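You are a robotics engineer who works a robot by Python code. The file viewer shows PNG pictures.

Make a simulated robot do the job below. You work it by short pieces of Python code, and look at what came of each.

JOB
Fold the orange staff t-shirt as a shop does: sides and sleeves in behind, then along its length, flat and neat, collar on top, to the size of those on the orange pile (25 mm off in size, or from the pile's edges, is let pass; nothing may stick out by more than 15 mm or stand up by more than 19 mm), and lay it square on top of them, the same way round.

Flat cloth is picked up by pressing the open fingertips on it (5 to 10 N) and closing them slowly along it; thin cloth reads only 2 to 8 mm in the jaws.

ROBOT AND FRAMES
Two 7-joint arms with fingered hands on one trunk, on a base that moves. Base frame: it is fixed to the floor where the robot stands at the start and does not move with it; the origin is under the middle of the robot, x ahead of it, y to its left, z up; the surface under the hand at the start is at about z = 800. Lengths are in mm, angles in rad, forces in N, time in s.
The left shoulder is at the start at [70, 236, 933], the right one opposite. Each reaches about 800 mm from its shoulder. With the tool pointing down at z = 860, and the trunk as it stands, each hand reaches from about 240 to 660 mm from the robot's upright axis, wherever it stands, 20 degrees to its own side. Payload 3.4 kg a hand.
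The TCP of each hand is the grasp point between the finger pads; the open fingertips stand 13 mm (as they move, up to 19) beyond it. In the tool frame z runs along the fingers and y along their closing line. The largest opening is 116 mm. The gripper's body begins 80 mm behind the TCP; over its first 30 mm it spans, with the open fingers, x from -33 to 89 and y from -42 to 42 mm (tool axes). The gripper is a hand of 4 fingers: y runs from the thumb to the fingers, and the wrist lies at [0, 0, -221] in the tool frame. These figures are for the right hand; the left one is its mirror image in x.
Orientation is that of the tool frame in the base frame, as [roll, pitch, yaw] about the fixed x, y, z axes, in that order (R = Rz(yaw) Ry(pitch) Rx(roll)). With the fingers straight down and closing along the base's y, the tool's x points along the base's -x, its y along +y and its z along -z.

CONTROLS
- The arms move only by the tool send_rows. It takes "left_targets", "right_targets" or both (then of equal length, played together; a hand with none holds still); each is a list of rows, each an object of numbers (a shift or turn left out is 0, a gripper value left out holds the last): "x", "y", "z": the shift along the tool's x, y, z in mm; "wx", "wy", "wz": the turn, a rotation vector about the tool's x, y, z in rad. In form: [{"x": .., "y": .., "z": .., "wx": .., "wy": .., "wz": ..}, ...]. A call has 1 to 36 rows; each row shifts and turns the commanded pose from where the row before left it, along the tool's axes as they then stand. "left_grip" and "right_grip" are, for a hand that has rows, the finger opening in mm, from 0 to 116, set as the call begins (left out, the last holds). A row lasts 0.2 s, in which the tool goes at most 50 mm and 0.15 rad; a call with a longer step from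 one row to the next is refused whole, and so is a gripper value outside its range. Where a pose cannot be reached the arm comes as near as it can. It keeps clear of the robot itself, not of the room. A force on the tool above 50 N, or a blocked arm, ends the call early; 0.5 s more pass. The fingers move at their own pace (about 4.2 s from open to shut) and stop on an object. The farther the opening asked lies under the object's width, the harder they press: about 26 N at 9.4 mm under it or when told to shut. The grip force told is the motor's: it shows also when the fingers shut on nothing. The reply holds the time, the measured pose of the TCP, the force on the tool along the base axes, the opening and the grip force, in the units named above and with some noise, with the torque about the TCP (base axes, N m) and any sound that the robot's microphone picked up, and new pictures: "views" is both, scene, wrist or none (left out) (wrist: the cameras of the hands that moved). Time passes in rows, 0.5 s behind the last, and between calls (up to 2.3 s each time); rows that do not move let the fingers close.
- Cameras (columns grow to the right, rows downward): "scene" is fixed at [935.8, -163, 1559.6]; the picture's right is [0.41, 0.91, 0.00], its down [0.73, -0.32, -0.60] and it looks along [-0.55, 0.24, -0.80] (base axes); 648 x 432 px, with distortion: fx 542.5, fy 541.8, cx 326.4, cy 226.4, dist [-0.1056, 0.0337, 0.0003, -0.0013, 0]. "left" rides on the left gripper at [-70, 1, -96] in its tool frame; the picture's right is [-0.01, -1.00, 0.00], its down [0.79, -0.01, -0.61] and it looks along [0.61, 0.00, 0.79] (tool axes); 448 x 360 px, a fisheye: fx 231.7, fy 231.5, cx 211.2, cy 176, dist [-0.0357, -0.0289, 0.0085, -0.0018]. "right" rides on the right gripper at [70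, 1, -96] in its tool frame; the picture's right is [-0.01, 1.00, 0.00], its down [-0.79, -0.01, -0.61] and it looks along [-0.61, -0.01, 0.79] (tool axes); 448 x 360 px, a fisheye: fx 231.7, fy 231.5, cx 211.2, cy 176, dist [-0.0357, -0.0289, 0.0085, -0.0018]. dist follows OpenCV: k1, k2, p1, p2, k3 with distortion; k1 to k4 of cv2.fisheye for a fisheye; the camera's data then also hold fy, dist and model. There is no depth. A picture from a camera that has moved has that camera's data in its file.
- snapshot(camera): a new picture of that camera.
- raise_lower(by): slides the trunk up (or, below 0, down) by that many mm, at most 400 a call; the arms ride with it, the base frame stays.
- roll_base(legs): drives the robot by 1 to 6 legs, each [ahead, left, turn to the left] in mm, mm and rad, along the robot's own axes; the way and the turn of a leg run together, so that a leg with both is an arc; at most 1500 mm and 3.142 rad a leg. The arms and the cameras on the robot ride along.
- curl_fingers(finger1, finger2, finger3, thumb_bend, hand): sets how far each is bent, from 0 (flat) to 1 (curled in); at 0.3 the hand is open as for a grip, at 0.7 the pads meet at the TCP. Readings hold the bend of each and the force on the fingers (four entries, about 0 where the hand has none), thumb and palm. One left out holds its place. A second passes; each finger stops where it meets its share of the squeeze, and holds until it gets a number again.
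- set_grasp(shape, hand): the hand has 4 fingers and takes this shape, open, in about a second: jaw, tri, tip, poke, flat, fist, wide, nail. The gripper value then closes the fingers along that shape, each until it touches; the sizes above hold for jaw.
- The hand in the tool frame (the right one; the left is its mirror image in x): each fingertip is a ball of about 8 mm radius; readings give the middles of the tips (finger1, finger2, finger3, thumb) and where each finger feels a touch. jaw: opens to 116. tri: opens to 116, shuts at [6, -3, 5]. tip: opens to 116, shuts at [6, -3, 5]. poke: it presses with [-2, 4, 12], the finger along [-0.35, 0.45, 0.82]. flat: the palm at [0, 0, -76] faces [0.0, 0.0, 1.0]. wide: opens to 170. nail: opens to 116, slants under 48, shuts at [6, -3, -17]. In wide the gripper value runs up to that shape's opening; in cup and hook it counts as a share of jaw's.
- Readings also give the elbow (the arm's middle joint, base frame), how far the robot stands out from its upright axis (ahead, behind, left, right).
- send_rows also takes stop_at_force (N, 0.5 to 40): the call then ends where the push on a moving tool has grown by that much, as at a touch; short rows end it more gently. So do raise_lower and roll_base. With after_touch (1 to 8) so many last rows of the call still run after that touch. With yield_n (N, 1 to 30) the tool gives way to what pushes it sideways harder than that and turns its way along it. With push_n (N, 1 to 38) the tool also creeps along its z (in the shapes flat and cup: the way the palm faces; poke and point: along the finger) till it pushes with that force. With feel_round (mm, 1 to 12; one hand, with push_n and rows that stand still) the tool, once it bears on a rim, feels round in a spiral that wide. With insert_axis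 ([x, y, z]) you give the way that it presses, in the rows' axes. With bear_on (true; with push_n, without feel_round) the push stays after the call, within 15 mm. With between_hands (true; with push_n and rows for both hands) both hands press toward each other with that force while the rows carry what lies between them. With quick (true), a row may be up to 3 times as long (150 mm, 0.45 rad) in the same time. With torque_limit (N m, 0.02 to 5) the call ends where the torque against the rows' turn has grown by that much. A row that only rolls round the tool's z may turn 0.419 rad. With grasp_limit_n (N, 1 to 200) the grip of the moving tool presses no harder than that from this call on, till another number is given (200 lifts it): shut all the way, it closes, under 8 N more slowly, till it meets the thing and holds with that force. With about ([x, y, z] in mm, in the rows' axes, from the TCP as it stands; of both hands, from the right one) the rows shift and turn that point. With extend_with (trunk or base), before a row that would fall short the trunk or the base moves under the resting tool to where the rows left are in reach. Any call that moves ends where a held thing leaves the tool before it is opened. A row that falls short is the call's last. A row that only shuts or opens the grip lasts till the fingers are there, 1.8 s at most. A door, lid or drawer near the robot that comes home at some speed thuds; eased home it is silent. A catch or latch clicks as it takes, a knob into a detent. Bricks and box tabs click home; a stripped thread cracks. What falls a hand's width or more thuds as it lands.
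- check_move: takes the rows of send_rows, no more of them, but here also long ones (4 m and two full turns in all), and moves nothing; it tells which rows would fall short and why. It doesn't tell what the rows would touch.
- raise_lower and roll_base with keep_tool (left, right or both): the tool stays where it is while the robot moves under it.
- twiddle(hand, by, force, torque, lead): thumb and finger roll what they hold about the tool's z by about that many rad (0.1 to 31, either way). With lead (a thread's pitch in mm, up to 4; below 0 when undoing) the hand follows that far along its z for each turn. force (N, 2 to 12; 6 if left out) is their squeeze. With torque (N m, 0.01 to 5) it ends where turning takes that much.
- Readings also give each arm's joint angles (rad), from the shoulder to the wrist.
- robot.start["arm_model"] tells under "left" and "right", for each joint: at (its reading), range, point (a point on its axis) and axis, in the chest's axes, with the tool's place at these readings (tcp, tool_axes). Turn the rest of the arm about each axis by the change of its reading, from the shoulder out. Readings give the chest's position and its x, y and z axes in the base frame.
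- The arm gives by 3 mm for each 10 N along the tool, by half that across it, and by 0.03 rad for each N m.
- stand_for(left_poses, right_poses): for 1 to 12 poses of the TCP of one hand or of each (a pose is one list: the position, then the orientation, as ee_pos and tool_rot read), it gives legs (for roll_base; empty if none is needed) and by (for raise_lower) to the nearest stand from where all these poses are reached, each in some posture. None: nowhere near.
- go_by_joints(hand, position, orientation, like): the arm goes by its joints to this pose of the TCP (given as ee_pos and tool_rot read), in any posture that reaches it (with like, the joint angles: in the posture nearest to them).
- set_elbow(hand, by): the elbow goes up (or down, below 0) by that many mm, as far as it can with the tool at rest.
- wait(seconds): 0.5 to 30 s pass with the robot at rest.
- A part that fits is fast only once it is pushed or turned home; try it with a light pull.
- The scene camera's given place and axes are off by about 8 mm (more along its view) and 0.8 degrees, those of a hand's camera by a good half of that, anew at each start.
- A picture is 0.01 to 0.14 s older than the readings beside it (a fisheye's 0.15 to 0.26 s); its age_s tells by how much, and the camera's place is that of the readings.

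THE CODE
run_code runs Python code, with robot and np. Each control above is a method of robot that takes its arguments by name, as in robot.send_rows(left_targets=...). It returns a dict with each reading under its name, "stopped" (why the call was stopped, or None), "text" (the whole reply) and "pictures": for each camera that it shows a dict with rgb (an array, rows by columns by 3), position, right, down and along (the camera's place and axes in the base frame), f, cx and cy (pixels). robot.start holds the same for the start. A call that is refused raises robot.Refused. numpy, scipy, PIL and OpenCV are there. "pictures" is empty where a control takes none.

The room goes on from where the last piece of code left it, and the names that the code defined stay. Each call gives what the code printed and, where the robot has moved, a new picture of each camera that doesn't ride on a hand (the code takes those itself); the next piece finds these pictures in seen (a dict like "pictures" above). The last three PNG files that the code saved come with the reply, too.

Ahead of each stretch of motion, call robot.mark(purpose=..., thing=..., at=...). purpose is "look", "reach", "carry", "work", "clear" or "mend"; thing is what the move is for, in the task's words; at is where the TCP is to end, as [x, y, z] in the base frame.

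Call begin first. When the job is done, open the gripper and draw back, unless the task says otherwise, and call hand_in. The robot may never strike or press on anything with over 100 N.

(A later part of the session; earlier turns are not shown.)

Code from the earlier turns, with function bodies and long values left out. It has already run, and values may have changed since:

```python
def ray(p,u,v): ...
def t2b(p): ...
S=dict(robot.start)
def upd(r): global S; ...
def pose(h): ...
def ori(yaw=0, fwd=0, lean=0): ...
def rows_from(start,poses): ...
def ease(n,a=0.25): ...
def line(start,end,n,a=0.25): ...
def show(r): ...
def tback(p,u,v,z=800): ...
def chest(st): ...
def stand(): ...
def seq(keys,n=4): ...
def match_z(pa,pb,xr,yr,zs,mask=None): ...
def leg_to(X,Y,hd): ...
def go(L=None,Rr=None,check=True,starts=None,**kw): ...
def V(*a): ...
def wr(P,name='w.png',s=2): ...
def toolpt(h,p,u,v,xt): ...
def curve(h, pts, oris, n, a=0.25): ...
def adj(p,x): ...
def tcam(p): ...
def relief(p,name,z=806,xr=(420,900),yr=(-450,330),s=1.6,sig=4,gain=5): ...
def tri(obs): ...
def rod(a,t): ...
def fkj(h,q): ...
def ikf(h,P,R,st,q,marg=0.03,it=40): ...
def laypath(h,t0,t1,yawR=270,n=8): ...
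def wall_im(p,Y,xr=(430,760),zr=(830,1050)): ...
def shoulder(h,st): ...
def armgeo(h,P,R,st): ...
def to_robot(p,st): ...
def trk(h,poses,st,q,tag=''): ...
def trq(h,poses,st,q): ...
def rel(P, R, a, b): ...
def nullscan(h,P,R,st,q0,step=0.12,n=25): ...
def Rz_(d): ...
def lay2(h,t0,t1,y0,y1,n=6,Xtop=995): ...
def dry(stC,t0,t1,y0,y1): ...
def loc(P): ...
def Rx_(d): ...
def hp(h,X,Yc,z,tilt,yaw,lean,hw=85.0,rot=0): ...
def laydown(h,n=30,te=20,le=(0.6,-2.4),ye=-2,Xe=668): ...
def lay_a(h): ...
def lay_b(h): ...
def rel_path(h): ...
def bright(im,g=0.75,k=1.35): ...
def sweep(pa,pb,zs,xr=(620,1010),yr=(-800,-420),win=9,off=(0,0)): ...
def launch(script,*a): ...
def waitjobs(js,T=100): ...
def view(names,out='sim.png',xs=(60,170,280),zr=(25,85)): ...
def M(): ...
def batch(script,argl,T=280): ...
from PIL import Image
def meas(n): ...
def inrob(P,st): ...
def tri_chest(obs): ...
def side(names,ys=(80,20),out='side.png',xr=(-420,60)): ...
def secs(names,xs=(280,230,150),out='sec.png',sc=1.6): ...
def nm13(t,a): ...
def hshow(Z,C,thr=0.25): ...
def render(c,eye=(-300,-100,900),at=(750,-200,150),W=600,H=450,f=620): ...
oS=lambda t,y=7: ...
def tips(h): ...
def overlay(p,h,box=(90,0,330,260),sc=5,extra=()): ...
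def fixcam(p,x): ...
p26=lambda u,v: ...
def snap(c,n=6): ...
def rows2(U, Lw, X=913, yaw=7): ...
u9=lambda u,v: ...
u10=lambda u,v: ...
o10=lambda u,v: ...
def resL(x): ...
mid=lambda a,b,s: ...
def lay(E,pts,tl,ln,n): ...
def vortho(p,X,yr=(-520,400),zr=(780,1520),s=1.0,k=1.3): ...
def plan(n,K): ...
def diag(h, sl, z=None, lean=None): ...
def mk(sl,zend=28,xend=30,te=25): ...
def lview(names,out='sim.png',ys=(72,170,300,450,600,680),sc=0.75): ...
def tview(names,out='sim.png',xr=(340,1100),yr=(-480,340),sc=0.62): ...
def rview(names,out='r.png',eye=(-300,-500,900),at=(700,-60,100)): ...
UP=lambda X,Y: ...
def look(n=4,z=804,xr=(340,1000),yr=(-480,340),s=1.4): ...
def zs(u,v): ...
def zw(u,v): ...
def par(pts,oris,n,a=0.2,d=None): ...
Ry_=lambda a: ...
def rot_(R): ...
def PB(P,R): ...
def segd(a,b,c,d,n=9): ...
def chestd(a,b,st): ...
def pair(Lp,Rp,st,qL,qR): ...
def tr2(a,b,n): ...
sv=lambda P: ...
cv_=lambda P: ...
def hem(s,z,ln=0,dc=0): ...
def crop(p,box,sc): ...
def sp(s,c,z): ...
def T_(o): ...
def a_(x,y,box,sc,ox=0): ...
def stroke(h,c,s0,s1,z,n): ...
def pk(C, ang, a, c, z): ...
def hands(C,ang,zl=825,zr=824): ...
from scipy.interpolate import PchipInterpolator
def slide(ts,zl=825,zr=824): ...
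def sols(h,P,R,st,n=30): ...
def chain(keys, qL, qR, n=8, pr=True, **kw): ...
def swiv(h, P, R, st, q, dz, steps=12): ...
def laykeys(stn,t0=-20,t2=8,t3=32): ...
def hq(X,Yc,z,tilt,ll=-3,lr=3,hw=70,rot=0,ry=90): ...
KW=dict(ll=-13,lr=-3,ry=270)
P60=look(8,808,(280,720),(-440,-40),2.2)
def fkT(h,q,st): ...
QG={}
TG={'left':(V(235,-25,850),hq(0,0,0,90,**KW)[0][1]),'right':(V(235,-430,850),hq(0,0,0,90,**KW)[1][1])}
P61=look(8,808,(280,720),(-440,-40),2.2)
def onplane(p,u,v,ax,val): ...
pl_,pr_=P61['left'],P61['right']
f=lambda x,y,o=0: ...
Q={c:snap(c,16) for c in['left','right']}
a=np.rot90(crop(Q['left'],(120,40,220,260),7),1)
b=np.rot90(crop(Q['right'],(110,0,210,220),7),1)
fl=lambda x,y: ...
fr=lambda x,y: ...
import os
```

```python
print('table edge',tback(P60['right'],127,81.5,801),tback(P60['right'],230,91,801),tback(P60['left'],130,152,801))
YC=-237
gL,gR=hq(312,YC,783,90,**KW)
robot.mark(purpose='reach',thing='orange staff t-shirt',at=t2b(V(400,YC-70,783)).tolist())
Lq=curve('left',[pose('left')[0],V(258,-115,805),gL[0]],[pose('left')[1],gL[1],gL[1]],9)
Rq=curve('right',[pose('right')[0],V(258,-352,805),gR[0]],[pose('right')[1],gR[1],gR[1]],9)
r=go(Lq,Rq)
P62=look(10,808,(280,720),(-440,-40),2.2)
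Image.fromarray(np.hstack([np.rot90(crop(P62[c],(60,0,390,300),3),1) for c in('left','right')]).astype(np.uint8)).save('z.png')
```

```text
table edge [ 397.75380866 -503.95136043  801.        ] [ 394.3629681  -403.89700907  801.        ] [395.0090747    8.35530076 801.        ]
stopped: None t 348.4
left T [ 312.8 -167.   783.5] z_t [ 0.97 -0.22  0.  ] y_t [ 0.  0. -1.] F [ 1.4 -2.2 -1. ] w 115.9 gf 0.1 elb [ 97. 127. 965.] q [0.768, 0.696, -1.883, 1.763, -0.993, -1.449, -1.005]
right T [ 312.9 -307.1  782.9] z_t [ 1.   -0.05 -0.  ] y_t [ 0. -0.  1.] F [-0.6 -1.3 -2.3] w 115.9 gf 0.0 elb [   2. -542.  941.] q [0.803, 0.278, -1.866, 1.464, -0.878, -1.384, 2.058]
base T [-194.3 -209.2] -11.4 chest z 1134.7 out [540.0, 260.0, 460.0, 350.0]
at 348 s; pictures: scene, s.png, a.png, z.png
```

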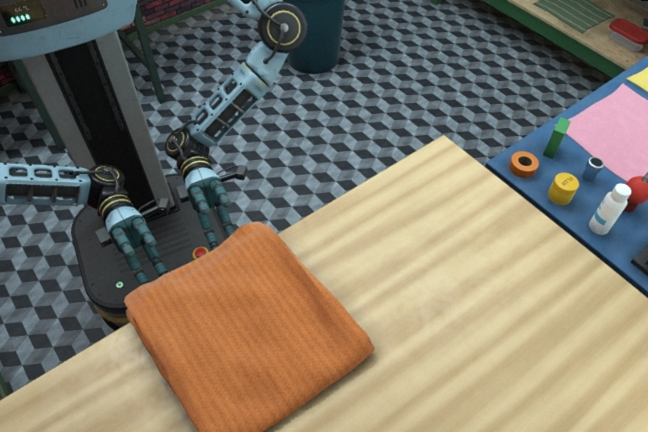

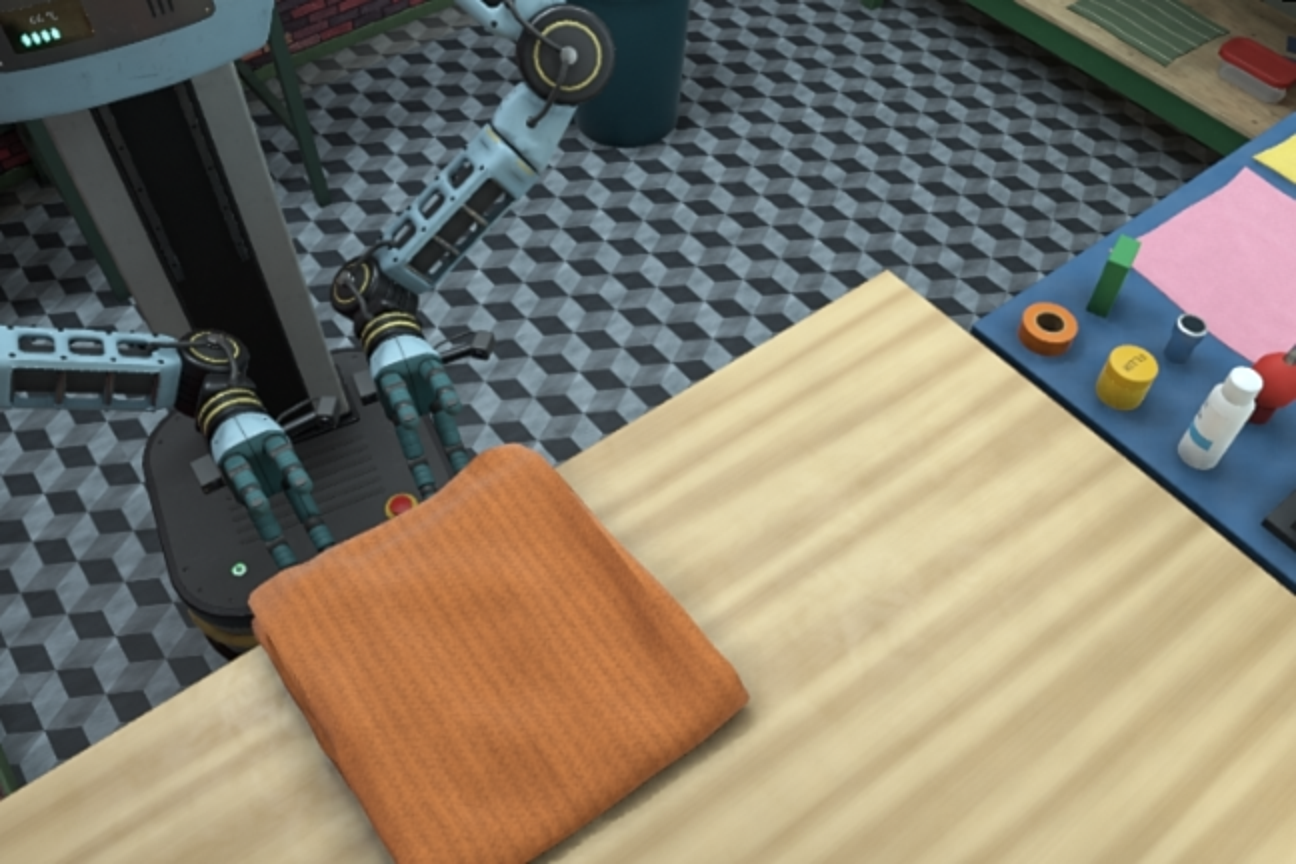

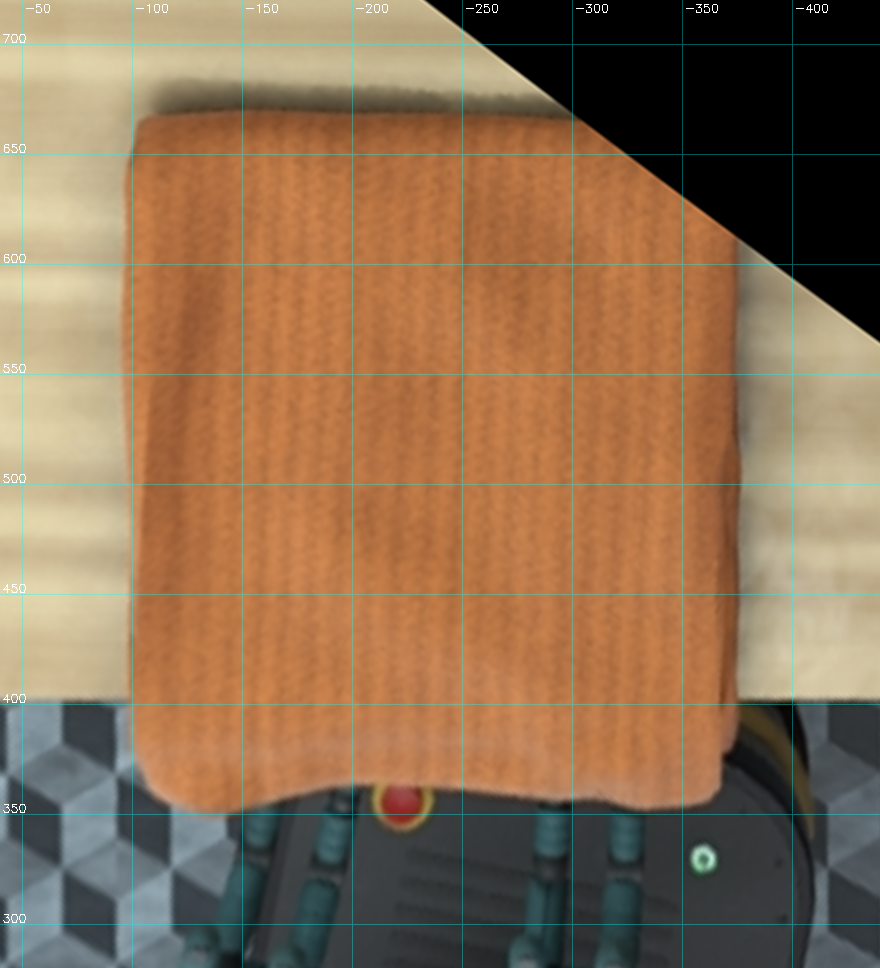

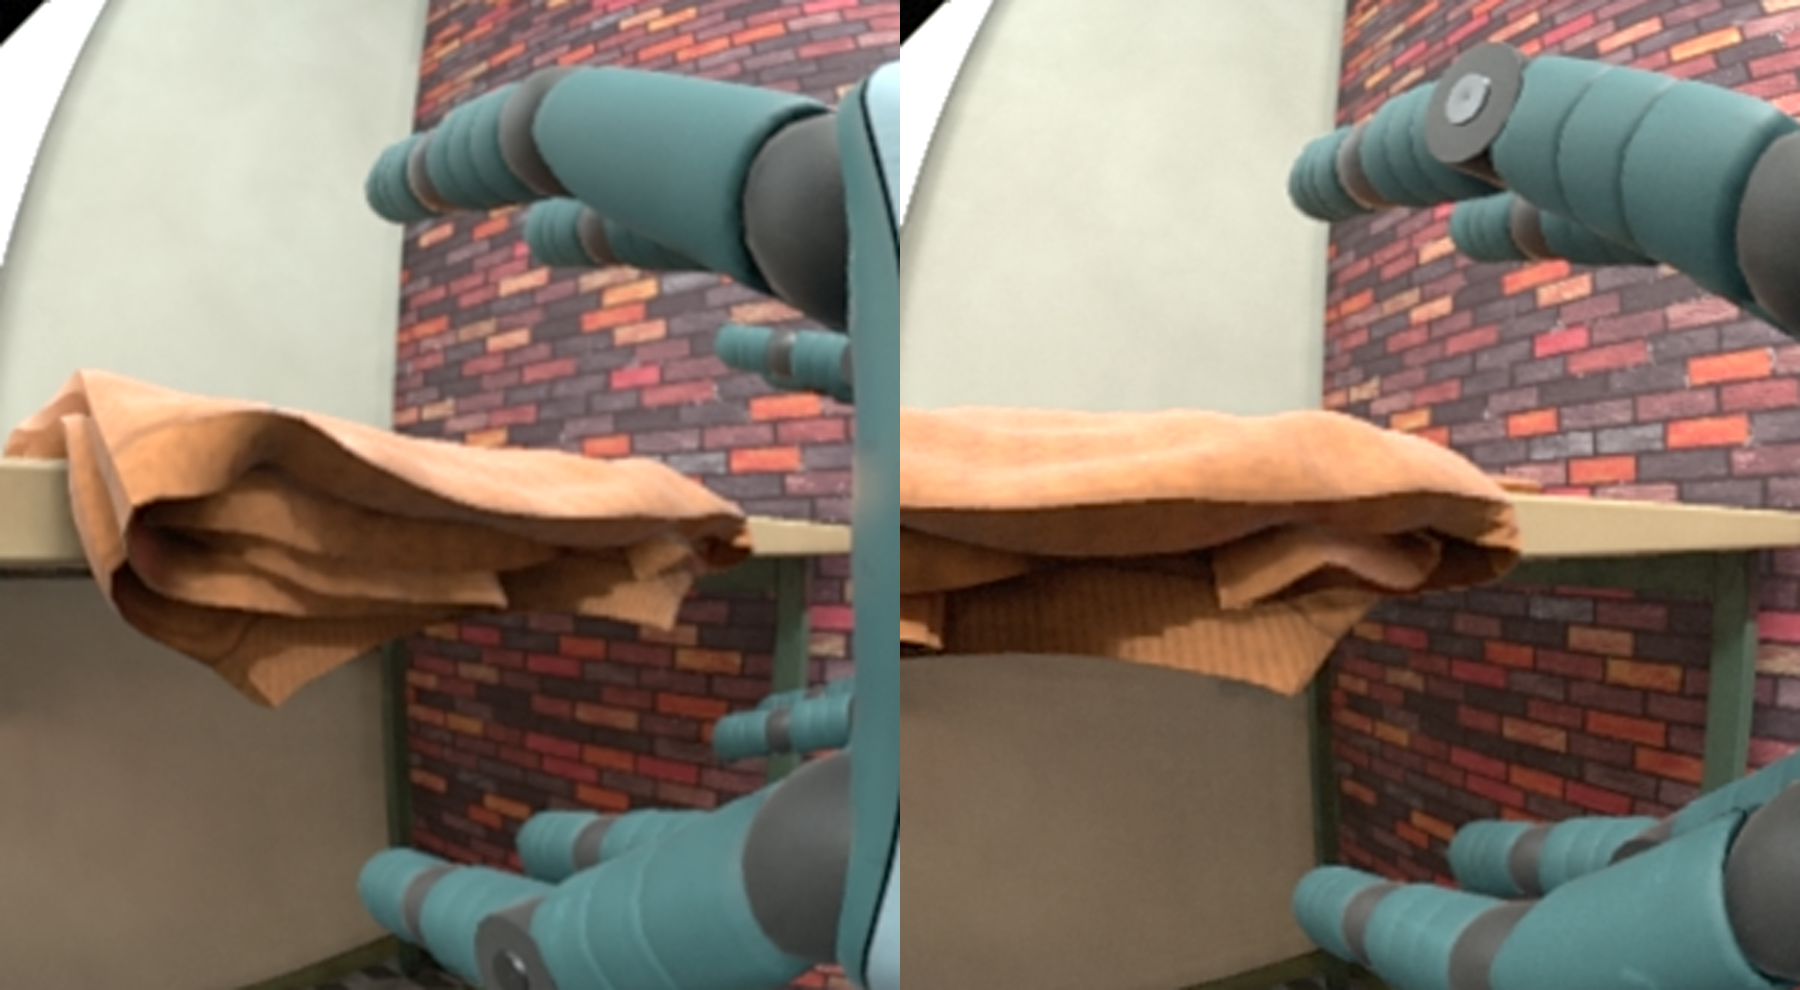

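```python
g2=lambda x,y:(60+(989-y)/3-0.33,x/3-0.33)
def TT(nm,o):
    X,e=tri(o); print(nm,X.round(1),e)
TT('collar R',[(P62['left'],*g2(672,628)),(P62['right'],*g2(398,695)),(P61['left'],*fl(1265,458))])
TT('collar L',[(P62['left'],*g2(274,707)),(P61['left'],*fl(805,605))])
TT('shoulder L',[(P62['left'],*g2(115,600)),(P61['left'],*fl(675,515))])
TT('shoulder R',[(P62['left'],*g2(752,550)),(P62['right'],*g2(620,558)),(P61['right'],*fr(290,1290))])
TT('hem high',[(P62['left'],*g2(270,410)),(P61['left'],*fl(850,310))])
TT('flap L corner',[(P62['left'],*g2(505,603)),(P62['right'],*g2(38,648))])
TT('flap R corner',[(P62['left'],*g2(636,580)),(P62['right'],*g2(322,608))])
TT('hem R',[(P62['left'],*g2(742,515)),(P62['right'],*g2(610,500))])
print(onplane(P62['left'],*g2(30,460),2,801),onplane(P62['left'],*g2(30,460),0,396),onplane(P62['left'],*g2(30,560),0,396),onplane(P62['right'],*g2(680,500),0,396),onplane(P62['right'],*g2(680,555),0,396))
```

```text
collar R [ 350.1 -302.   751.2] [1.4, 2.0, 1.2]
collar L [ 371.  -153.1  743.6] [0.0, 0.0]
shoulder L [ 362.8 -112.3  771.1] [0.5, 0.5]
shoulder R [ 342.  -365.4  778.4] [3.3, 0.3, 3.6]
hem high [ 346.2 -138.6  807.9] [0.4, 0.4]
flap L corner [ 361.3 -223.6  764.1] [1.8, 1.8]
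flap R corner [ 356.4 -287.   769.7] [0.9, 0.9]
hem R [ 350.3 -369.9  795.9] [1.3, 1.3]
[406.2 -98.4 801. ] [396.  -97.1 800. ] [396.  -98.1 777.1] [ 396.  -462.5  799.5] [ 396.  -462.7  776.3]
at 348 s; pictures: none, as the robot has not moved
```

```python
def gp(X,z,tilt=90,dr=3,Yc=None,**k):
    kw=dict(KW); kw.update(k); a,b=hq(X,YC if Yc is None else Yc,z,tilt,**kw); return a,(b[0]+V(dr,0,0),b[1])
a,b=gp(396,785)
r=go(line(pose('left'),a,6),line(pose('right'),b,6))
tt=[0,0.6,1.0,1.6,2.4]; fx=PchipInterpolator(tt,[396,396,389,376,376]); fz=PchipInterpolator(tt,[785,792,797.5,803.5,811])
H=[gp(float(fx(t)),float(fz(t))) for t in np.arange(1,13)*0.2]
r=go([h[0] for h in H],[h[1] for h in H],left_grip=50,right_grip=50)
def vw(n=10,name='z.png',box=(60,0,390,300)):
    P={c:snap(c,n) for c in('left','right')}
    Image.fromarray(np.hstack([np.rot90(crop(P[c],box,3),1) for c in('left','right')]).astype(np.uint8)).save(name)
    for v in P.values(): v['rgb']=v['rgb'].astype(np.uint8)
    return P
P63=vw(); print(tips('left').round(),tips('right').round())
```

```text
stopped: None t 350.1
left T [ 395.7 -166.3  784.3] z_t [ 0.97 -0.23 -0.  ] y_t [-0. -0. -1.] F [ 2.3 -2.  -1. ] w 115.9 gf 0.0 elb [115. 114. 976.] q [0.852, 0.653, -1.813, 1.553, -0.925, -1.246, -0.911]
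right T [ 398.5 -307.2  785.2] z_t [ 1.   -0.05 -0.  ] y_t [ 0. -0.  1.] F [-0.5 -1.3 -2.4] w 115.9 gf 0.0 elb [  28. -504.  954.] q [0.874, 0.124, -1.808, 1.124, -0.822, -1.173, 2.155]
base T [-194.3 -209.2] -11.4 chest z 1135.2 out [620.0, 260.0, 450.0, 310.0]
stopped: None t 353.5
left T [ 375.9 -167.5  810.8] z_t [ 0.98 -0.22 -0.  ] y_t [ 0.  0. -1.] F [ 1.9 -1.9 -1.1] w 49.9 gf 0.1 elb [115. 127. 986.] q [0.883, 0.712, -1.829, 1.717, -0.888, -1.311, -1.002]
right T [ 379.  -307.3  810.9] z_t [ 1.   -0.05 -0.  ] y_t [ 0. -0.  1.] F [-0.5 -1.6 -2.4] w 49.3 gf 0.1 elb [  25. -530.  958.] q [0.888, 0.218, -1.784, 1.339, -0.798, -1.236, 2.046]
base T [-194.3 -209.2] -11.4 chest z 1134.9 out [600.0, 260.0, 470.0, 340.0]
[[ 385. -150.  778.]
 [ 377. -187.  777.]
 [ 376. -188.  844.]
 [ 384. -150.  844.]] [[ 385. -289.  844.]
 [ 383. -327.  843.]
 [ 383. -326.  778.]
 [ 385. -288.  777.]]
at 354 s; pictures: scene, z.png
```

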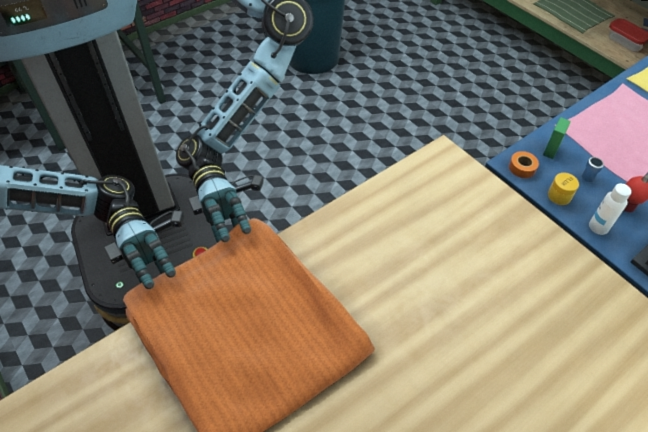

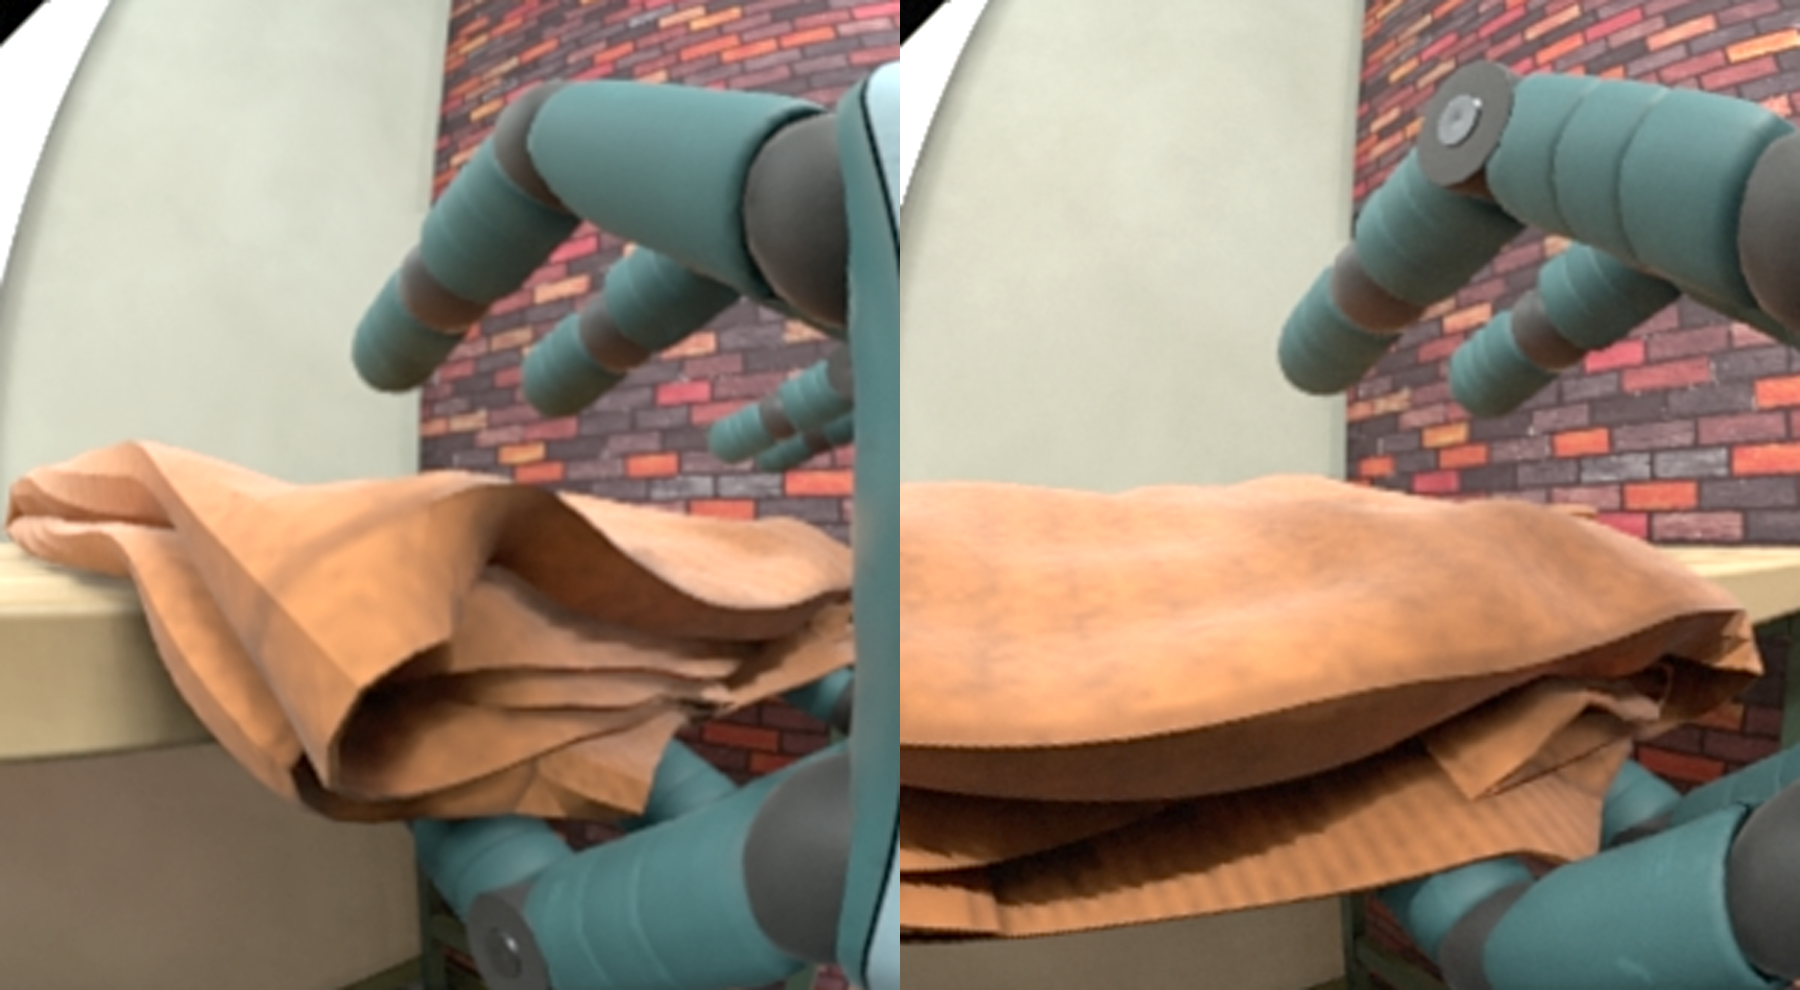

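```python
a,b=gp(377,811.5)
r=go(line(pose('left'),a,9),line(pose('right'),b,9),left_grip=0,right_grip=0)
P64=vw(); print(tips('left').round(),tips('right').round(),S['left_finger forces'],S['right_finger forces'])
```

```text
stopped: None t 358.1
left T [ 375.3 -167.1  811.7] z_t [ 0.97 -0.23 -0.01] y_t [-0.01 -0.   -1.  ] F [-2.2 -2.1 -0.8] w 0.0 gf 26.2 elb [115. 129. 988.] q [0.885, 0.721, -1.829, 1.726, -0.887, -1.3, -1.0]
right T [ 379.9 -307.8  812.3] z_t [ 1.   -0.06 -0.  ] y_t [0. 0. 1.] F [-0.7 -1.9 -2.2] w 0.0 gf 26.1 elb [  25. -528.  958.] q [0.888, 0.213, -1.778, 1.333, -0.792, -1.239, 2.039]
base T [-194.3 -209.3] -11.4 chest z 1134.9 out [600.0, 260.0, 470.0, 330.0]
[[ 385. -150.  800.]
 [ 376. -187.  801.]
 [ 377. -187.  819.]
 [ 385. -150.  820.]] [[ 387. -290.  823.]
 [ 385. -327.  822.]
 [ 385. -327.  806.]
 [ 386. -289.  805.]] [5.0, 0.0, 0.1, 0.1, 0.0, 0.0] [0.1, 0.0, 0.0, 0.1, 0.1, 0.1]
at 358 s; pictures: scene, z.png
```

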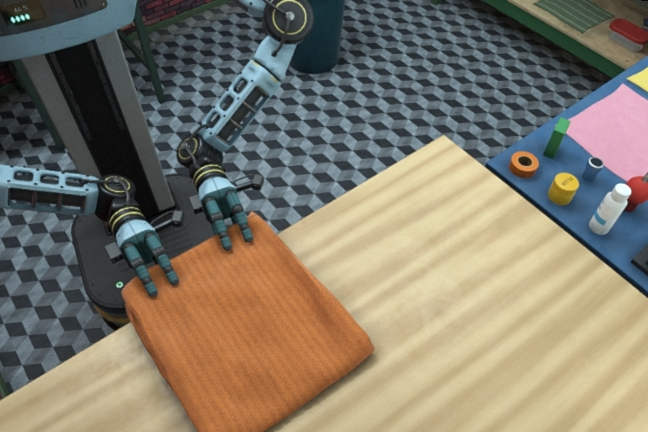

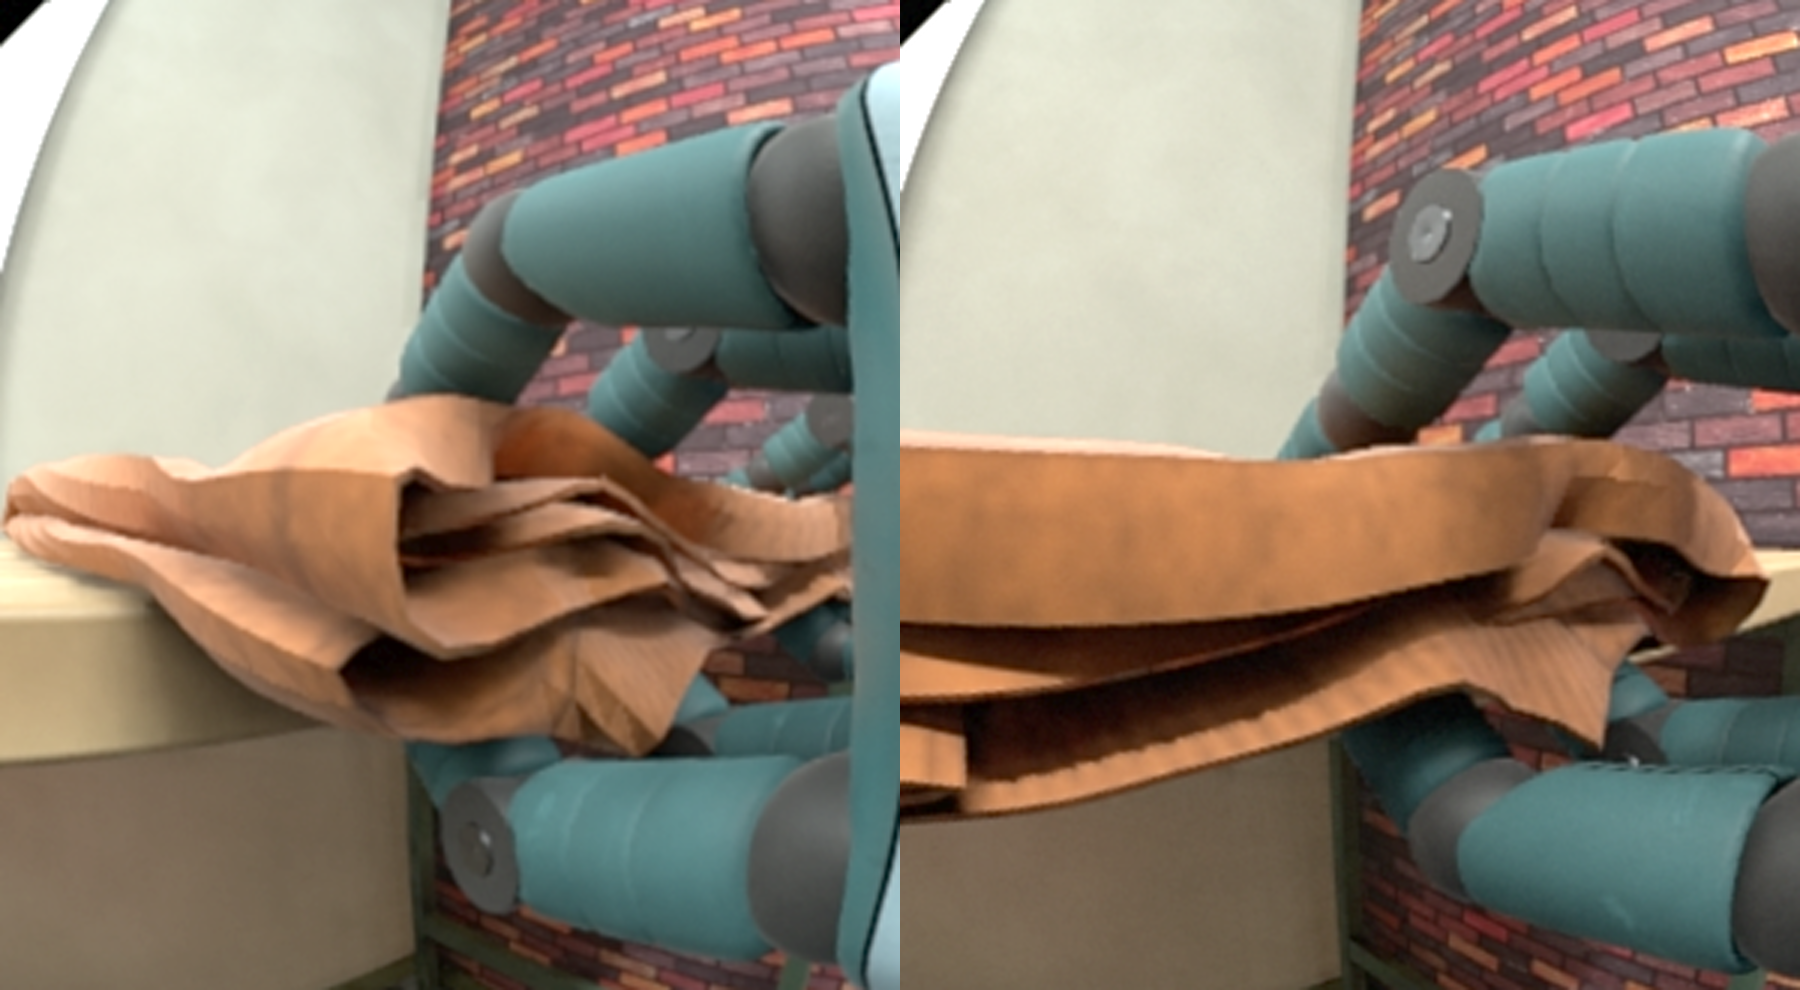

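```python
st=stand(); stN=(385,-260,-18,1200)
GL0,GR0=pose('left'),pose('right')
def hold(X,Yc,z,tilt,rot=0):
    # both hands as gripped, carried rigidly: turned about the grip line by tilt, about z by rot
    M=Rz_(rot)@ori(0,tilt)@ori(0,90).T; c0=(GL0[0]+GR0[0])/2
    return [(V(X,Yc,z)+M@(g[0]-c0),M@g[1]) for g in (GL0,GR0)]
def chain2(K,stn,qL,qR,pr=True,every=4):
    out=[]
    for i,k in enumerate(K):
        L_,R_=hold(*k); o=pair([L_],[R_],stn,qL,qR); qL,qR=o[:2]; out.append(o)
        if pr and (i%every==every-1 or i==len(K)-1): print(np.round(k).astype(int).tolist(),'e',o[2],o[3],'arm',o[4],'ch',o[5],qL.round(2),qR.round(2),o[6],o[7])
    return qL,qR
c0=(GL0[0]+GR0[0])/2; print(c0)
T0=-18
Pc,Rc=rel(V(650,-610,1185),Rz_(1.5),stN,(*st[:3],st[3]+65)); rotc=np.degrees(np.arctan2(Rc[1,0],Rc[0,0])); print(Pc,rotc)
kk=np.array([[*c0,90,0],[c0[0]-1,c0[1],838,88,0],[398,c0[1],935,70,0],[418,c0[1],1045,48,0],[400,c0[1]-8,1116,28,0.5],[260,-335,1124,5,4],[Pc[0],Pc[1],Pc[2]-65,T0,rotc]])
dd=[0,0.05,0.2,0.38,0.54,0.77,1]
fk_=PchipInterpolator(dd,kk); K=[fk_(min(t,1)) for t in ease(36,0.12)]
qL,qR=chain2(K,st,np.array(S['left_joint angles']),np.array(S['right_joint angles']))
L_,R_=hold(650,-610,1185,T0,1.5); print([np.round(x,2) for x in pair([L_],[R_],stN,qL,qR)])
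H=[hold(*k) for k in K]; Lq=[h[0] for h in H]; Rq=[h[1] for h in H]
rl,rr=rows_from(pose('left'),Lq),rows_from(pose('right'),Rq)
print(max(np.linalg.norm([r_[k] for k in 'xyz']) for r_ in rl+rr),max(np.linalg.norm([r_[k] for k in('wx','wy','wz')]) for r_ in rl+rr))
print(robot.check_move(left_targets=rl,right_targets=rr)['text'])
```

```text
[ 377.55612261 -237.43865898  812.        ]
[ 109.33910707 -526.30093193 1184.9       ] 8.133464944418636
[377, -237, 843, 87, 0] e 0 0 arm 141 ch 116 [ 0.93  0.79 -1.8   1.88 -0.79 -1.29 -1.1 ] [ 0.93  0.28 -1.74  1.5  -0.69 -1.25  1.91] [ 122.  146. 1004.] [  32. -546.  971.]
[396, -237, 925, 72, 0] e 0 0 arm 141 ch 130 [ 1.17  0.94 -1.64  2.15 -0.16 -1.18 -1.41] [ 1.12  0.35 -1.54  1.74 -0.12 -1.26  1.5 ] [ 130.  174. 1062.] [  55. -568. 1021.]
[413, -237, 1006, 57, 0] e 0 0 arm 141 ch 131 [ 1.44  0.95 -1.47  2.12  0.58 -1.2  -1.73] [ 1.33  0.28 -1.34  1.67  0.43 -1.38  1.17] [ 142.  174. 1116.] [  81. -555. 1077.]
[415, -239, 1077, 41, 0] e 0 0 arm 141 ch 122 [ 1.65  0.85 -1.33  1.89  1.14 -1.37 -1.98] [ 1.52  0.14 -1.17  1.38  0.82 -1.58  0.9 ] [ 158.  151. 1158.] [  98. -521. 1134.]
[394, -248, 1117, 25, 1] e 0 0 arm 141 ch 112 [ 1.75  0.7  -1.25  1.63  1.44 -1.6  -2.06] [ 1.67  0.02 -1.07  1.08  1.04 -1.78  0.72] [ 172.  116. 1186.] [ 101. -490. 1177.]
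[318, -293, 1123, 13, 3] e 0 0 arm 141 ch 128 [ 1.79  0.57 -1.22  1.64  1.64 -1.75 -1.82] [ 1.72  0.22 -1.11  1.29  1.36 -1.97  0.77] [ 181.   84. 1198.] [  86. -543. 1188.]
[231, -362, 1124, 0, 5] e 0 0 arm 141 ch 137 [ 1.8   0.37 -1.19  1.63  1.82 -1.78 -1.51] [ 1.92  0.55 -1.38  1.54  1.82 -1.98  0.77] [ 189.   29. 1206.] [  35. -617. 1225.]
[149, -467, 1122, -12, 7] e 0 0 arm 141 ch 109 [ 1.81  0.03 -1.2   1.41  1.92 -1.7  -1.28] [ 2.31  0.84 -1.89  1.69  2.13 -1.98  0.5 ] [ 179.  -64. 1210.] [ -53. -669. 1264.]
[109, -526, 1120, -18, 8] e 0 0 arm 141 ch 91 [ 1.82 -0.18 -1.2   1.22  1.95 -1.65 -1.24] [ 2.6   0.9  -2.29  1.72  2.19 -1.98  0.28] [ 159. -116. 1210.] [ -99. -675. 1285.]
[array([ 1.82, -0.18, -1.2 ,  1.22,  1.95, -1.65, -1.24]), array([ 2.6 ,  0.9 , -2.29,  1.72,  2.19, -1.98,  0.28]), np.int64(0), np.int64(0), np.int64(141), np.int64(91), array([ 746., -208., 1275.]), array([ 425., -734., 1350.])]
36.60785563930416 0.07667590641734116
every row is in reach
left fingertips at the last pose, as now bent (base frame): [[183.0, -411.0, 1115.0], [200.0, -444.0, 1122.0], [215.0, -438.0, 1117.0], [200.0, -404.0, 1109.0]]
right fingertips at the last pose, as now bent (base frame): [[253.0, -534.0, 1106.0], [267.0, -570.0, 1109.0], [252.0, -576.0, 1114.0], [238.0, -541.0, 1112.0]]
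at 358 s; pictures: scene
```

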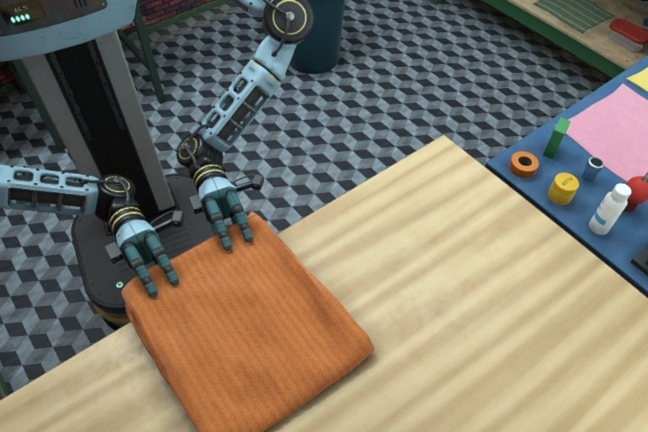

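```python
stN0=(300,-260,-18,1200); T0=-8
Pc,Rc=rel(V(650,-610,1185),Rz_(1.5),stN0,(*st[:3],st[3]+65)); rotc=np.degrees(np.arctan2(Rc[1,0],Rc[0,0])); print(Pc,rotc)
kk=np.array([[*c0,90,0],[c0[0]-1,c0[1],838,88,0],[398,c0[1],935,70,0],[418,c0[1],1045,50,0],[402,c0[1]-10,1116,30,0.5],[310,-355,1124,10,4],[Pc[0],Pc[1],Pc[2]-65,T0,rotc]])
dd=[0,0.05,0.21,0.4,0.57,0.78,1]
fk_=PchipInterpolator(dd,kk); K=[fk_(min(t,1)) for t in ease(36,0.12)]
qL,qR=chain2(K,st,np.array(S['left_joint angles']),np.array(S['right_joint angles']),every=12)
def seg(a,b,n): return [np.array(a,float)+(np.array(b,float)-np.array(a,float))*t for t in np.linspace(0,1,n+1)[1:]]
for up in (0,50):
    print('elbow up',up)
    q2,el=swiv('right',*hold(650,-610,1185,T0,1.5)[1],stN0,qR,up); q1=qL; print(el.round())
    q1,q2=chain2(seg([650,-610,1185,T0,1.5],[655,-610,1110,T0,1.5],4)+seg([655,-610,1110,T0,1.5],[790,-606,995,-3,1.5],8),stN0,q1,q2)
    for bx in (320,340,360,385): q1,q2=chain2([[790,-606,995,-3,1.5]],(bx,-260,-18,1200),q1,q2,pr=bx==385)
    q1,q2=chain2(seg([790,-606,995,-3,1.5],[920,-602,868,10,1.5],8)+seg([920,-602,868,10,1.5],[990,-600,868,32,1.5],4),stN,q1,q2)
```

```text
[ 193.77007154 -516.48195858 1184.9       ] 8.133464944418636
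[412, -237, 996, 59, 0] e 0 0 arm 141 ch 132 [ 1.41  0.96 -1.49  2.15  0.47 -1.19 -1.68] [ 1.3   0.3  -1.37  1.7   0.35 -1.36  1.22] [ 140.  176. 1109.] [  77. -559. 1069.]
[357, -297, 1122, 18, 2] e 0 0 arm 141 ch 124 [ 1.78  0.54 -1.24  1.56  1.53 -1.7  -1.91] [ 1.65  0.16 -1.02  1.19  1.15 -1.93  0.66] [ 183.   76. 1197.] [  94. -527. 1173.]
[194, -516, 1120, -8, 8] e 0 0 arm 141 ch 90 [ 1.84 -0.18 -1.21  1.04  1.79 -1.73 -1.46] [ 2.2   0.84 -1.83  1.49  1.95 -1.98  0.29] [ 156. -117. 1216.] [ -41. -671. 1249.]
elbow up 0
[ 399. -736. 1314.]
[655, -610, 1110, -8, 2] e 0 0 arm 141 ch 100 [ 1.69 -0.11 -1.3   1.2   1.71 -1.61 -1.43] [ 2.1   0.9  -1.88  1.62  1.88 -1.82  0.33] [ 678. -196. 1241.] [ 396. -748. 1288.]
[722, -608, 1052, -6, 2] e 0 0 arm 141 ch 102 [ 1.61 -0.09 -1.38  1.06  1.63 -1.53 -1.63] [ 1.94  0.73 -1.91  1.39  1.82 -1.65  0.26] [ 683. -193. 1217.] [ 447. -727. 1272.]
[790, -606, 995, -3, 2] e 0 0 arm 141 ch 97 [ 1.54 -0.16 -1.44  0.78  1.58 -1.44 -1.87] [ 1.77  0.5  -1.92  1.04  1.8  -1.51  0.15] [ 674. -208. 1195.] [ 501. -687. 1241.]
[790, -606, 995, -3, 2] e 0 0 arm 141 ch 106 [ 1.52 -0.05 -1.47  1.22  1.54 -1.42 -1.53] [ 1.88  0.83 -1.96  1.57  1.74 -1.49  0.34] [ 773. -182. 1191.] [ 512. -744. 1253.]
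[855, -604, 932, 4, 2] e 0 0 arm 141 ch 103 [ 1.45 -0.07 -1.57  1.04  1.43 -1.29 -1.69] [ 1.72  0.67 -1.97  1.33  1.68 -1.27  0.29] [ 768. -188. 1168.] [ 554. -721. 1223.]
[920, -602, 868, 10, 2] e 0 0 arm 141 ch 91 [ 1.35 -0.19 -1.63  0.68  1.36 -1.12 -1.9 ] [ 1.53  0.46 -1.94  0.97  1.67 -1.07  0.18] [ 746. -215. 1141.] [ 595. -680. 1179.]
[990, -600, 868, 32, 2] e 0 0 arm 141 ch 88 [ 1.36 -0.23 -1.82  0.64  1.07 -0.92 -1.72] [ 1.47  0.47 -1.94  0.97  1.51 -0.65  0.3 ] [ 741. -221. 1139.] [ 593. -681. 1164.]
elbow up 50
[ 383. -711. 1364.]
[655, -610, 1110, -8, 2] e 0 0 arm 141 ch 100 [ 1.69 -0.11 -1.3   1.2   1.71 -1.61 -1.43] [ 2.41  0.78 -2.34  1.62  2.11 -1.61  0.24] [ 678. -196. 1241.] [ 388. -724. 1344.]
[722, -608, 1052, -6, 2] e 0 0 arm 141 ch 102 [ 1.61 -0.09 -1.38  1.06  1.63 -1.53 -1.63] [ 2.19  0.61 -2.32  1.39  2.09 -1.46  0.19] [ 683. -193. 1217.] [ 447. -703. 1321.]
[790, -606, 995, -3, 2] e 0 0 arm 141 ch 97 [ 1.54 -0.16 -1.44  0.78  1.58 -1.44 -1.87] [ 1.94  0.41 -2.28  1.04  2.11 -1.37  0.09] [ 674. -208. 1195.] [ 505. -670. 1277.]
[790, -606, 995, -3, 2] e 0 0 arm 141 ch 106 [ 1.52 -0.05 -1.47  1.22  1.54 -1.42 -1.53] [ 2.16  0.69 -2.38  1.57  2.   -1.28  0.27] [ 773. -182. 1191.] [ 519. -720. 1308.]
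[855, -604, 932, 4, 2] e 0 0 arm 141 ch 103 [ 1.45 -0.07 -1.57  1.04  1.43 -1.29 -1.69] [ 1.94  0.55 -2.35  1.33  1.98 -1.08  0.24] [ 768. -188. 1168.] [ 566. -700. 1269.]
[920, -602, 868, 10, 2] e 0 0 arm 141 ch 91 [ 1.35 -0.19 -1.63  0.68  1.36 -1.12 -1.9 ] [ 1.68  0.38 -2.29  0.97  1.99 -0.93  0.14] [ 746. -215. 1141.] [ 607. -666. 1210.]
[990, -600, 868, 32, 2] e 0 0 arm 141 ch 88 [ 1.36 -0.23 -1.82  0.64  1.07 -0.92 -1.72] [ 1.63  0.38 -2.31  0.97  1.85 -0.5   0.27] [ 741. -221. 1139.] [ 607. -666. 1196.]
at 358 s; pictures: none, as the robot has not moved
```

```python
def hold(X,Yc,z,tilt,rot=0,xl=0):
    M=Rz_(rot)@ori(0,tilt)@ori(0,90).T; c0=(GL0[0]+GR0[0])/2
    return [(V(X,Yc,z)+M@(g[0]-c0),M@Rz_(x)@g[1]) for g,x in ((GL0,xl*0.3),(GR0,xl))]
def trial(s0,s1,T0,mid_,tm,te,up,xl,pr=False):
    res=[]; q1,q2=qL,qR; k0=[650,-610,1185,T0,1.5,xl]; L_,R_=hold(*k0)
    q1,_=swiv('left',*L_,s0,q1,0); q2,el=swiv('right',*R_,s0,q2,up)
    def run(Ks,sts):
        nonlocal q1,q2; e=0;ey=0;dm=1e9
        for k,s in zip(Ks,sts):
            L_,R_=hold(*k); o=pair([L_],[R_],s,q1,q2); q1,q2=o[:2]; e=max(e,o[2],o[3]); ey=min(ey,o[7][1]); dm=min(dm,o[4])
        res.append((int(e),int(ey)))
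        if pr: print(q1.round(2),q2.round(2))
    k1=[655,-610,1110,T0,1.5,xl]; k2=[mid_[0],-606,mid_[1],tm,1.5,xl]; k3=[920,-602,868,te,1.5,xl]; k4=[990,-600,868,te+22,1.5,xl]
    run(seg(k0,k1,3),[s0]*3); run(seg(k1,k2,6),[s0]*6); run([k2]*4,[tuple(x) for x in seg(s0,s1,4)]); run(seg(k2,k3,6),[s1]*6); run(seg(k3,k4,4),[s1]*4)
    print(s0,s1,T0,mid_,tm,te,up,xl,res)
print((hold(0,0,0,0,0,-5)[1][1])[:,2])
trial((300,-230,-20,1200),(385,-255,-20,1200),-12,(790,995),-3,10,70,0)
trial((300,-230,-20,1200),(385,-255,-20,1200),-12,(790,995),-3,10,70,-4,True)
trial((300,-230,-24,1200),(380,-255,-22,1200),-12,(790,995),-3,8,70,-4,True)
trial((330,-230,-22,1200),(380,-250,-22,1200),-15,(810,975),-3,8,70,-4)
trial((380,-240,-22,1200),(380,-240,-22,1200),-20,(790,995),-10,10,70,-4,True)
trial((380,-240,-22,1230),(380,-240,-22,1230),-20,(790,995),-10,12,70,-4,True)
trial((375,-245,-25,1200),(375,-245,-25,1200),-20,(790,995),-10,10,70,-4,True)
```

```text
[-2.03672796e-04 -1.45923752e-01 -9.89295819e-01]
(300, -230, -20, 1200) (385, -255, -20, 1200) -12 (790, 995) -3 10 70 0 [(0, -666), (0, -662), (0, -692), (0, -688), (0, -648)]
[ 1.68 -0.17 -1.29  1.05  1.73 -1.59 -1.48] [ 2.46  0.57 -2.54  1.48  2.22 -1.57  0.08]
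[ 1.54 -0.24 -1.44  0.62  1.58 -1.42 -1.92] [ 1.96  0.29 -2.45  0.92  2.22 -1.32 -0.01]
[ 1.52  0.01 -1.47  1.28  1.53 -1.4  -1.5 ] [ 2.24  0.52 -2.54  1.54  2.11 -1.18  0.24]
[ 1.35 -0.11 -1.63  0.78  1.34 -1.1  -1.85] [ 1.71  0.25 -2.44  0.92  2.09 -0.89  0.15]
[ 1.37 -0.14 -1.82  0.74  1.04 -0.92 -1.67] [ 1.67  0.23 -2.49  0.91  1.96 -0.45  0.33]
(300, -230, -20, 1200) (385, -255, -20, 1200) -12 (790, 995) -3 10 70 -4 [(0, -662), (0, -658), (0, -687), (0, -683), (0, -642)]
[ 1.66 -0.05 -1.28  1.17  1.73 -1.59 -1.41] [ 2.41  0.44 -2.54  1.39  2.3  -1.54  0.02]
[ 1.52 -0.06 -1.43  0.84  1.56 -1.42 -1.8 ] [ 1.89  0.14 -2.47  0.74  2.3  -1.36 -0.09]
[ 1.51  0.06 -1.46  1.31  1.52 -1.41 -1.48] [ 2.21  0.43 -2.54  1.47  2.17 -1.17  0.2 ]
[ 1.34 -0.06 -1.59  0.79  1.36 -1.13 -1.87] [ 1.63  0.12 -2.44  0.69  2.19 -0.99  0.03]
[ 1.36 -0.08 -1.78  0.77  1.06 -0.94 -1.69] [ 1.59  0.13 -2.44  0.71  2.11 -0.55  0.14]
(300, -230, -24, 1200) (380, -255, -22, 1200) -12 (790, 995) -3 8 70 -4 [(0, -644), (0, -641), (0, -676), (0, -671), (0, -622)]
(330, -230, -22, 1200) (380, -250, -22, 1200) -15 (810, 975) -3 8 70 -4 [(0, -663), (0, -660), (0, -667), (0, -663), (0, -618)]
[ 1.61 -0.08 -1.25  1.35  1.8  -1.54 -1.22] [ 2.55  0.67 -2.54  1.72  2.2  -1.68  0.15]
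[ 1.48 -0.01 -1.41  1.13  1.61 -1.43 -1.59] [ 2.09  0.41 -2.45  1.29  2.16 -1.36  0.12]
[ 1.48 -0.01 -1.41  1.13  1.61 -1.43 -1.59] [ 2.09  0.41 -2.45  1.29  2.16 -1.36  0.12]
[ 1.34 -0.13 -1.61  0.7   1.34 -1.1  -1.88] [ 1.63  0.18 -2.38  0.72  2.11 -0.95  0.03]
[ 1.35 -0.17 -1.8   0.66  1.05 -0.92 -1.7 ] [ 1.57  0.18 -2.38  0.72  2.03 -0.52  0.14]
(380, -240, -22, 1200) (380, -240, -22, 1200) -20 (790, 995) -10 10 70 -4 [(0, -687), (0, -684), (0, -660), (0, -657), (0, -619)]
[ 1.55 -0.06 -1.29  1.38  1.76 -1.5  -1.22] [ 2.49  0.69 -2.54  1.75  2.15 -1.62  0.18]
[ 1.43 -0.01 -1.45  1.12  1.58 -1.38 -1.6 ] [ 2.03  0.41 -2.45  1.28  2.12 -1.31  0.14]
[ 1.43 -0.01 -1.45  1.12  1.58 -1.38 -1.6 ] [ 2.03  0.41 -2.45  1.28  2.12 -1.31  0.14]
[ 1.29 -0.16 -1.65  0.65  1.31 -1.03 -1.87] [ 1.56  0.18 -2.36  0.71  2.07 -0.87  0.05]
[ 1.29 -0.23 -1.85  0.55  1.01 -0.84 -1.68] [ 1.48  0.17 -2.36  0.66  1.99 -0.45  0.14]
(380, -240, -22, 1230) (380, -240, -22, 1230) -20 (790, 995) -10 12 70 -4 [(0, -694), (0, -691), (0, -663), (0, -660), (0, -619)]
[ 1.59  0.01 -1.24  1.43  1.79 -1.55 -1.18] [ 2.51  0.54 -2.54  1.64  2.27 -1.63  0.1 ]
[ 1.47  0.1  -1.4   1.23  1.59 -1.44 -1.55] [ 2.06  0.28 -2.47  1.18  2.23 -1.36  0.07]
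[ 1.47  0.1  -1.4   1.23  1.59 -1.44 -1.55] [ 2.06  0.28 -2.47  1.18  2.23 -1.36  0.07]
[ 1.34  0.01 -1.59  0.85  1.31 -1.12 -1.81] [ 1.53 -0.   -2.39  0.43  2.21 -1.03 -0.09]
[ 1.36 -0.02 -1.77  0.83  0.99 -0.95 -1.63] [ 1.47  0.01 -2.36  0.44  2.18 -0.6  -0.05]
(375, -245, -25, 1200) (375, -245, -25, 1200) -20 (790, 995) -10 10 70 -4 [(0, -673), (0, -671), (0, -647), (0, -643), (0, -595)]
at 358 s; pictures: none, as the robot has not moved
```

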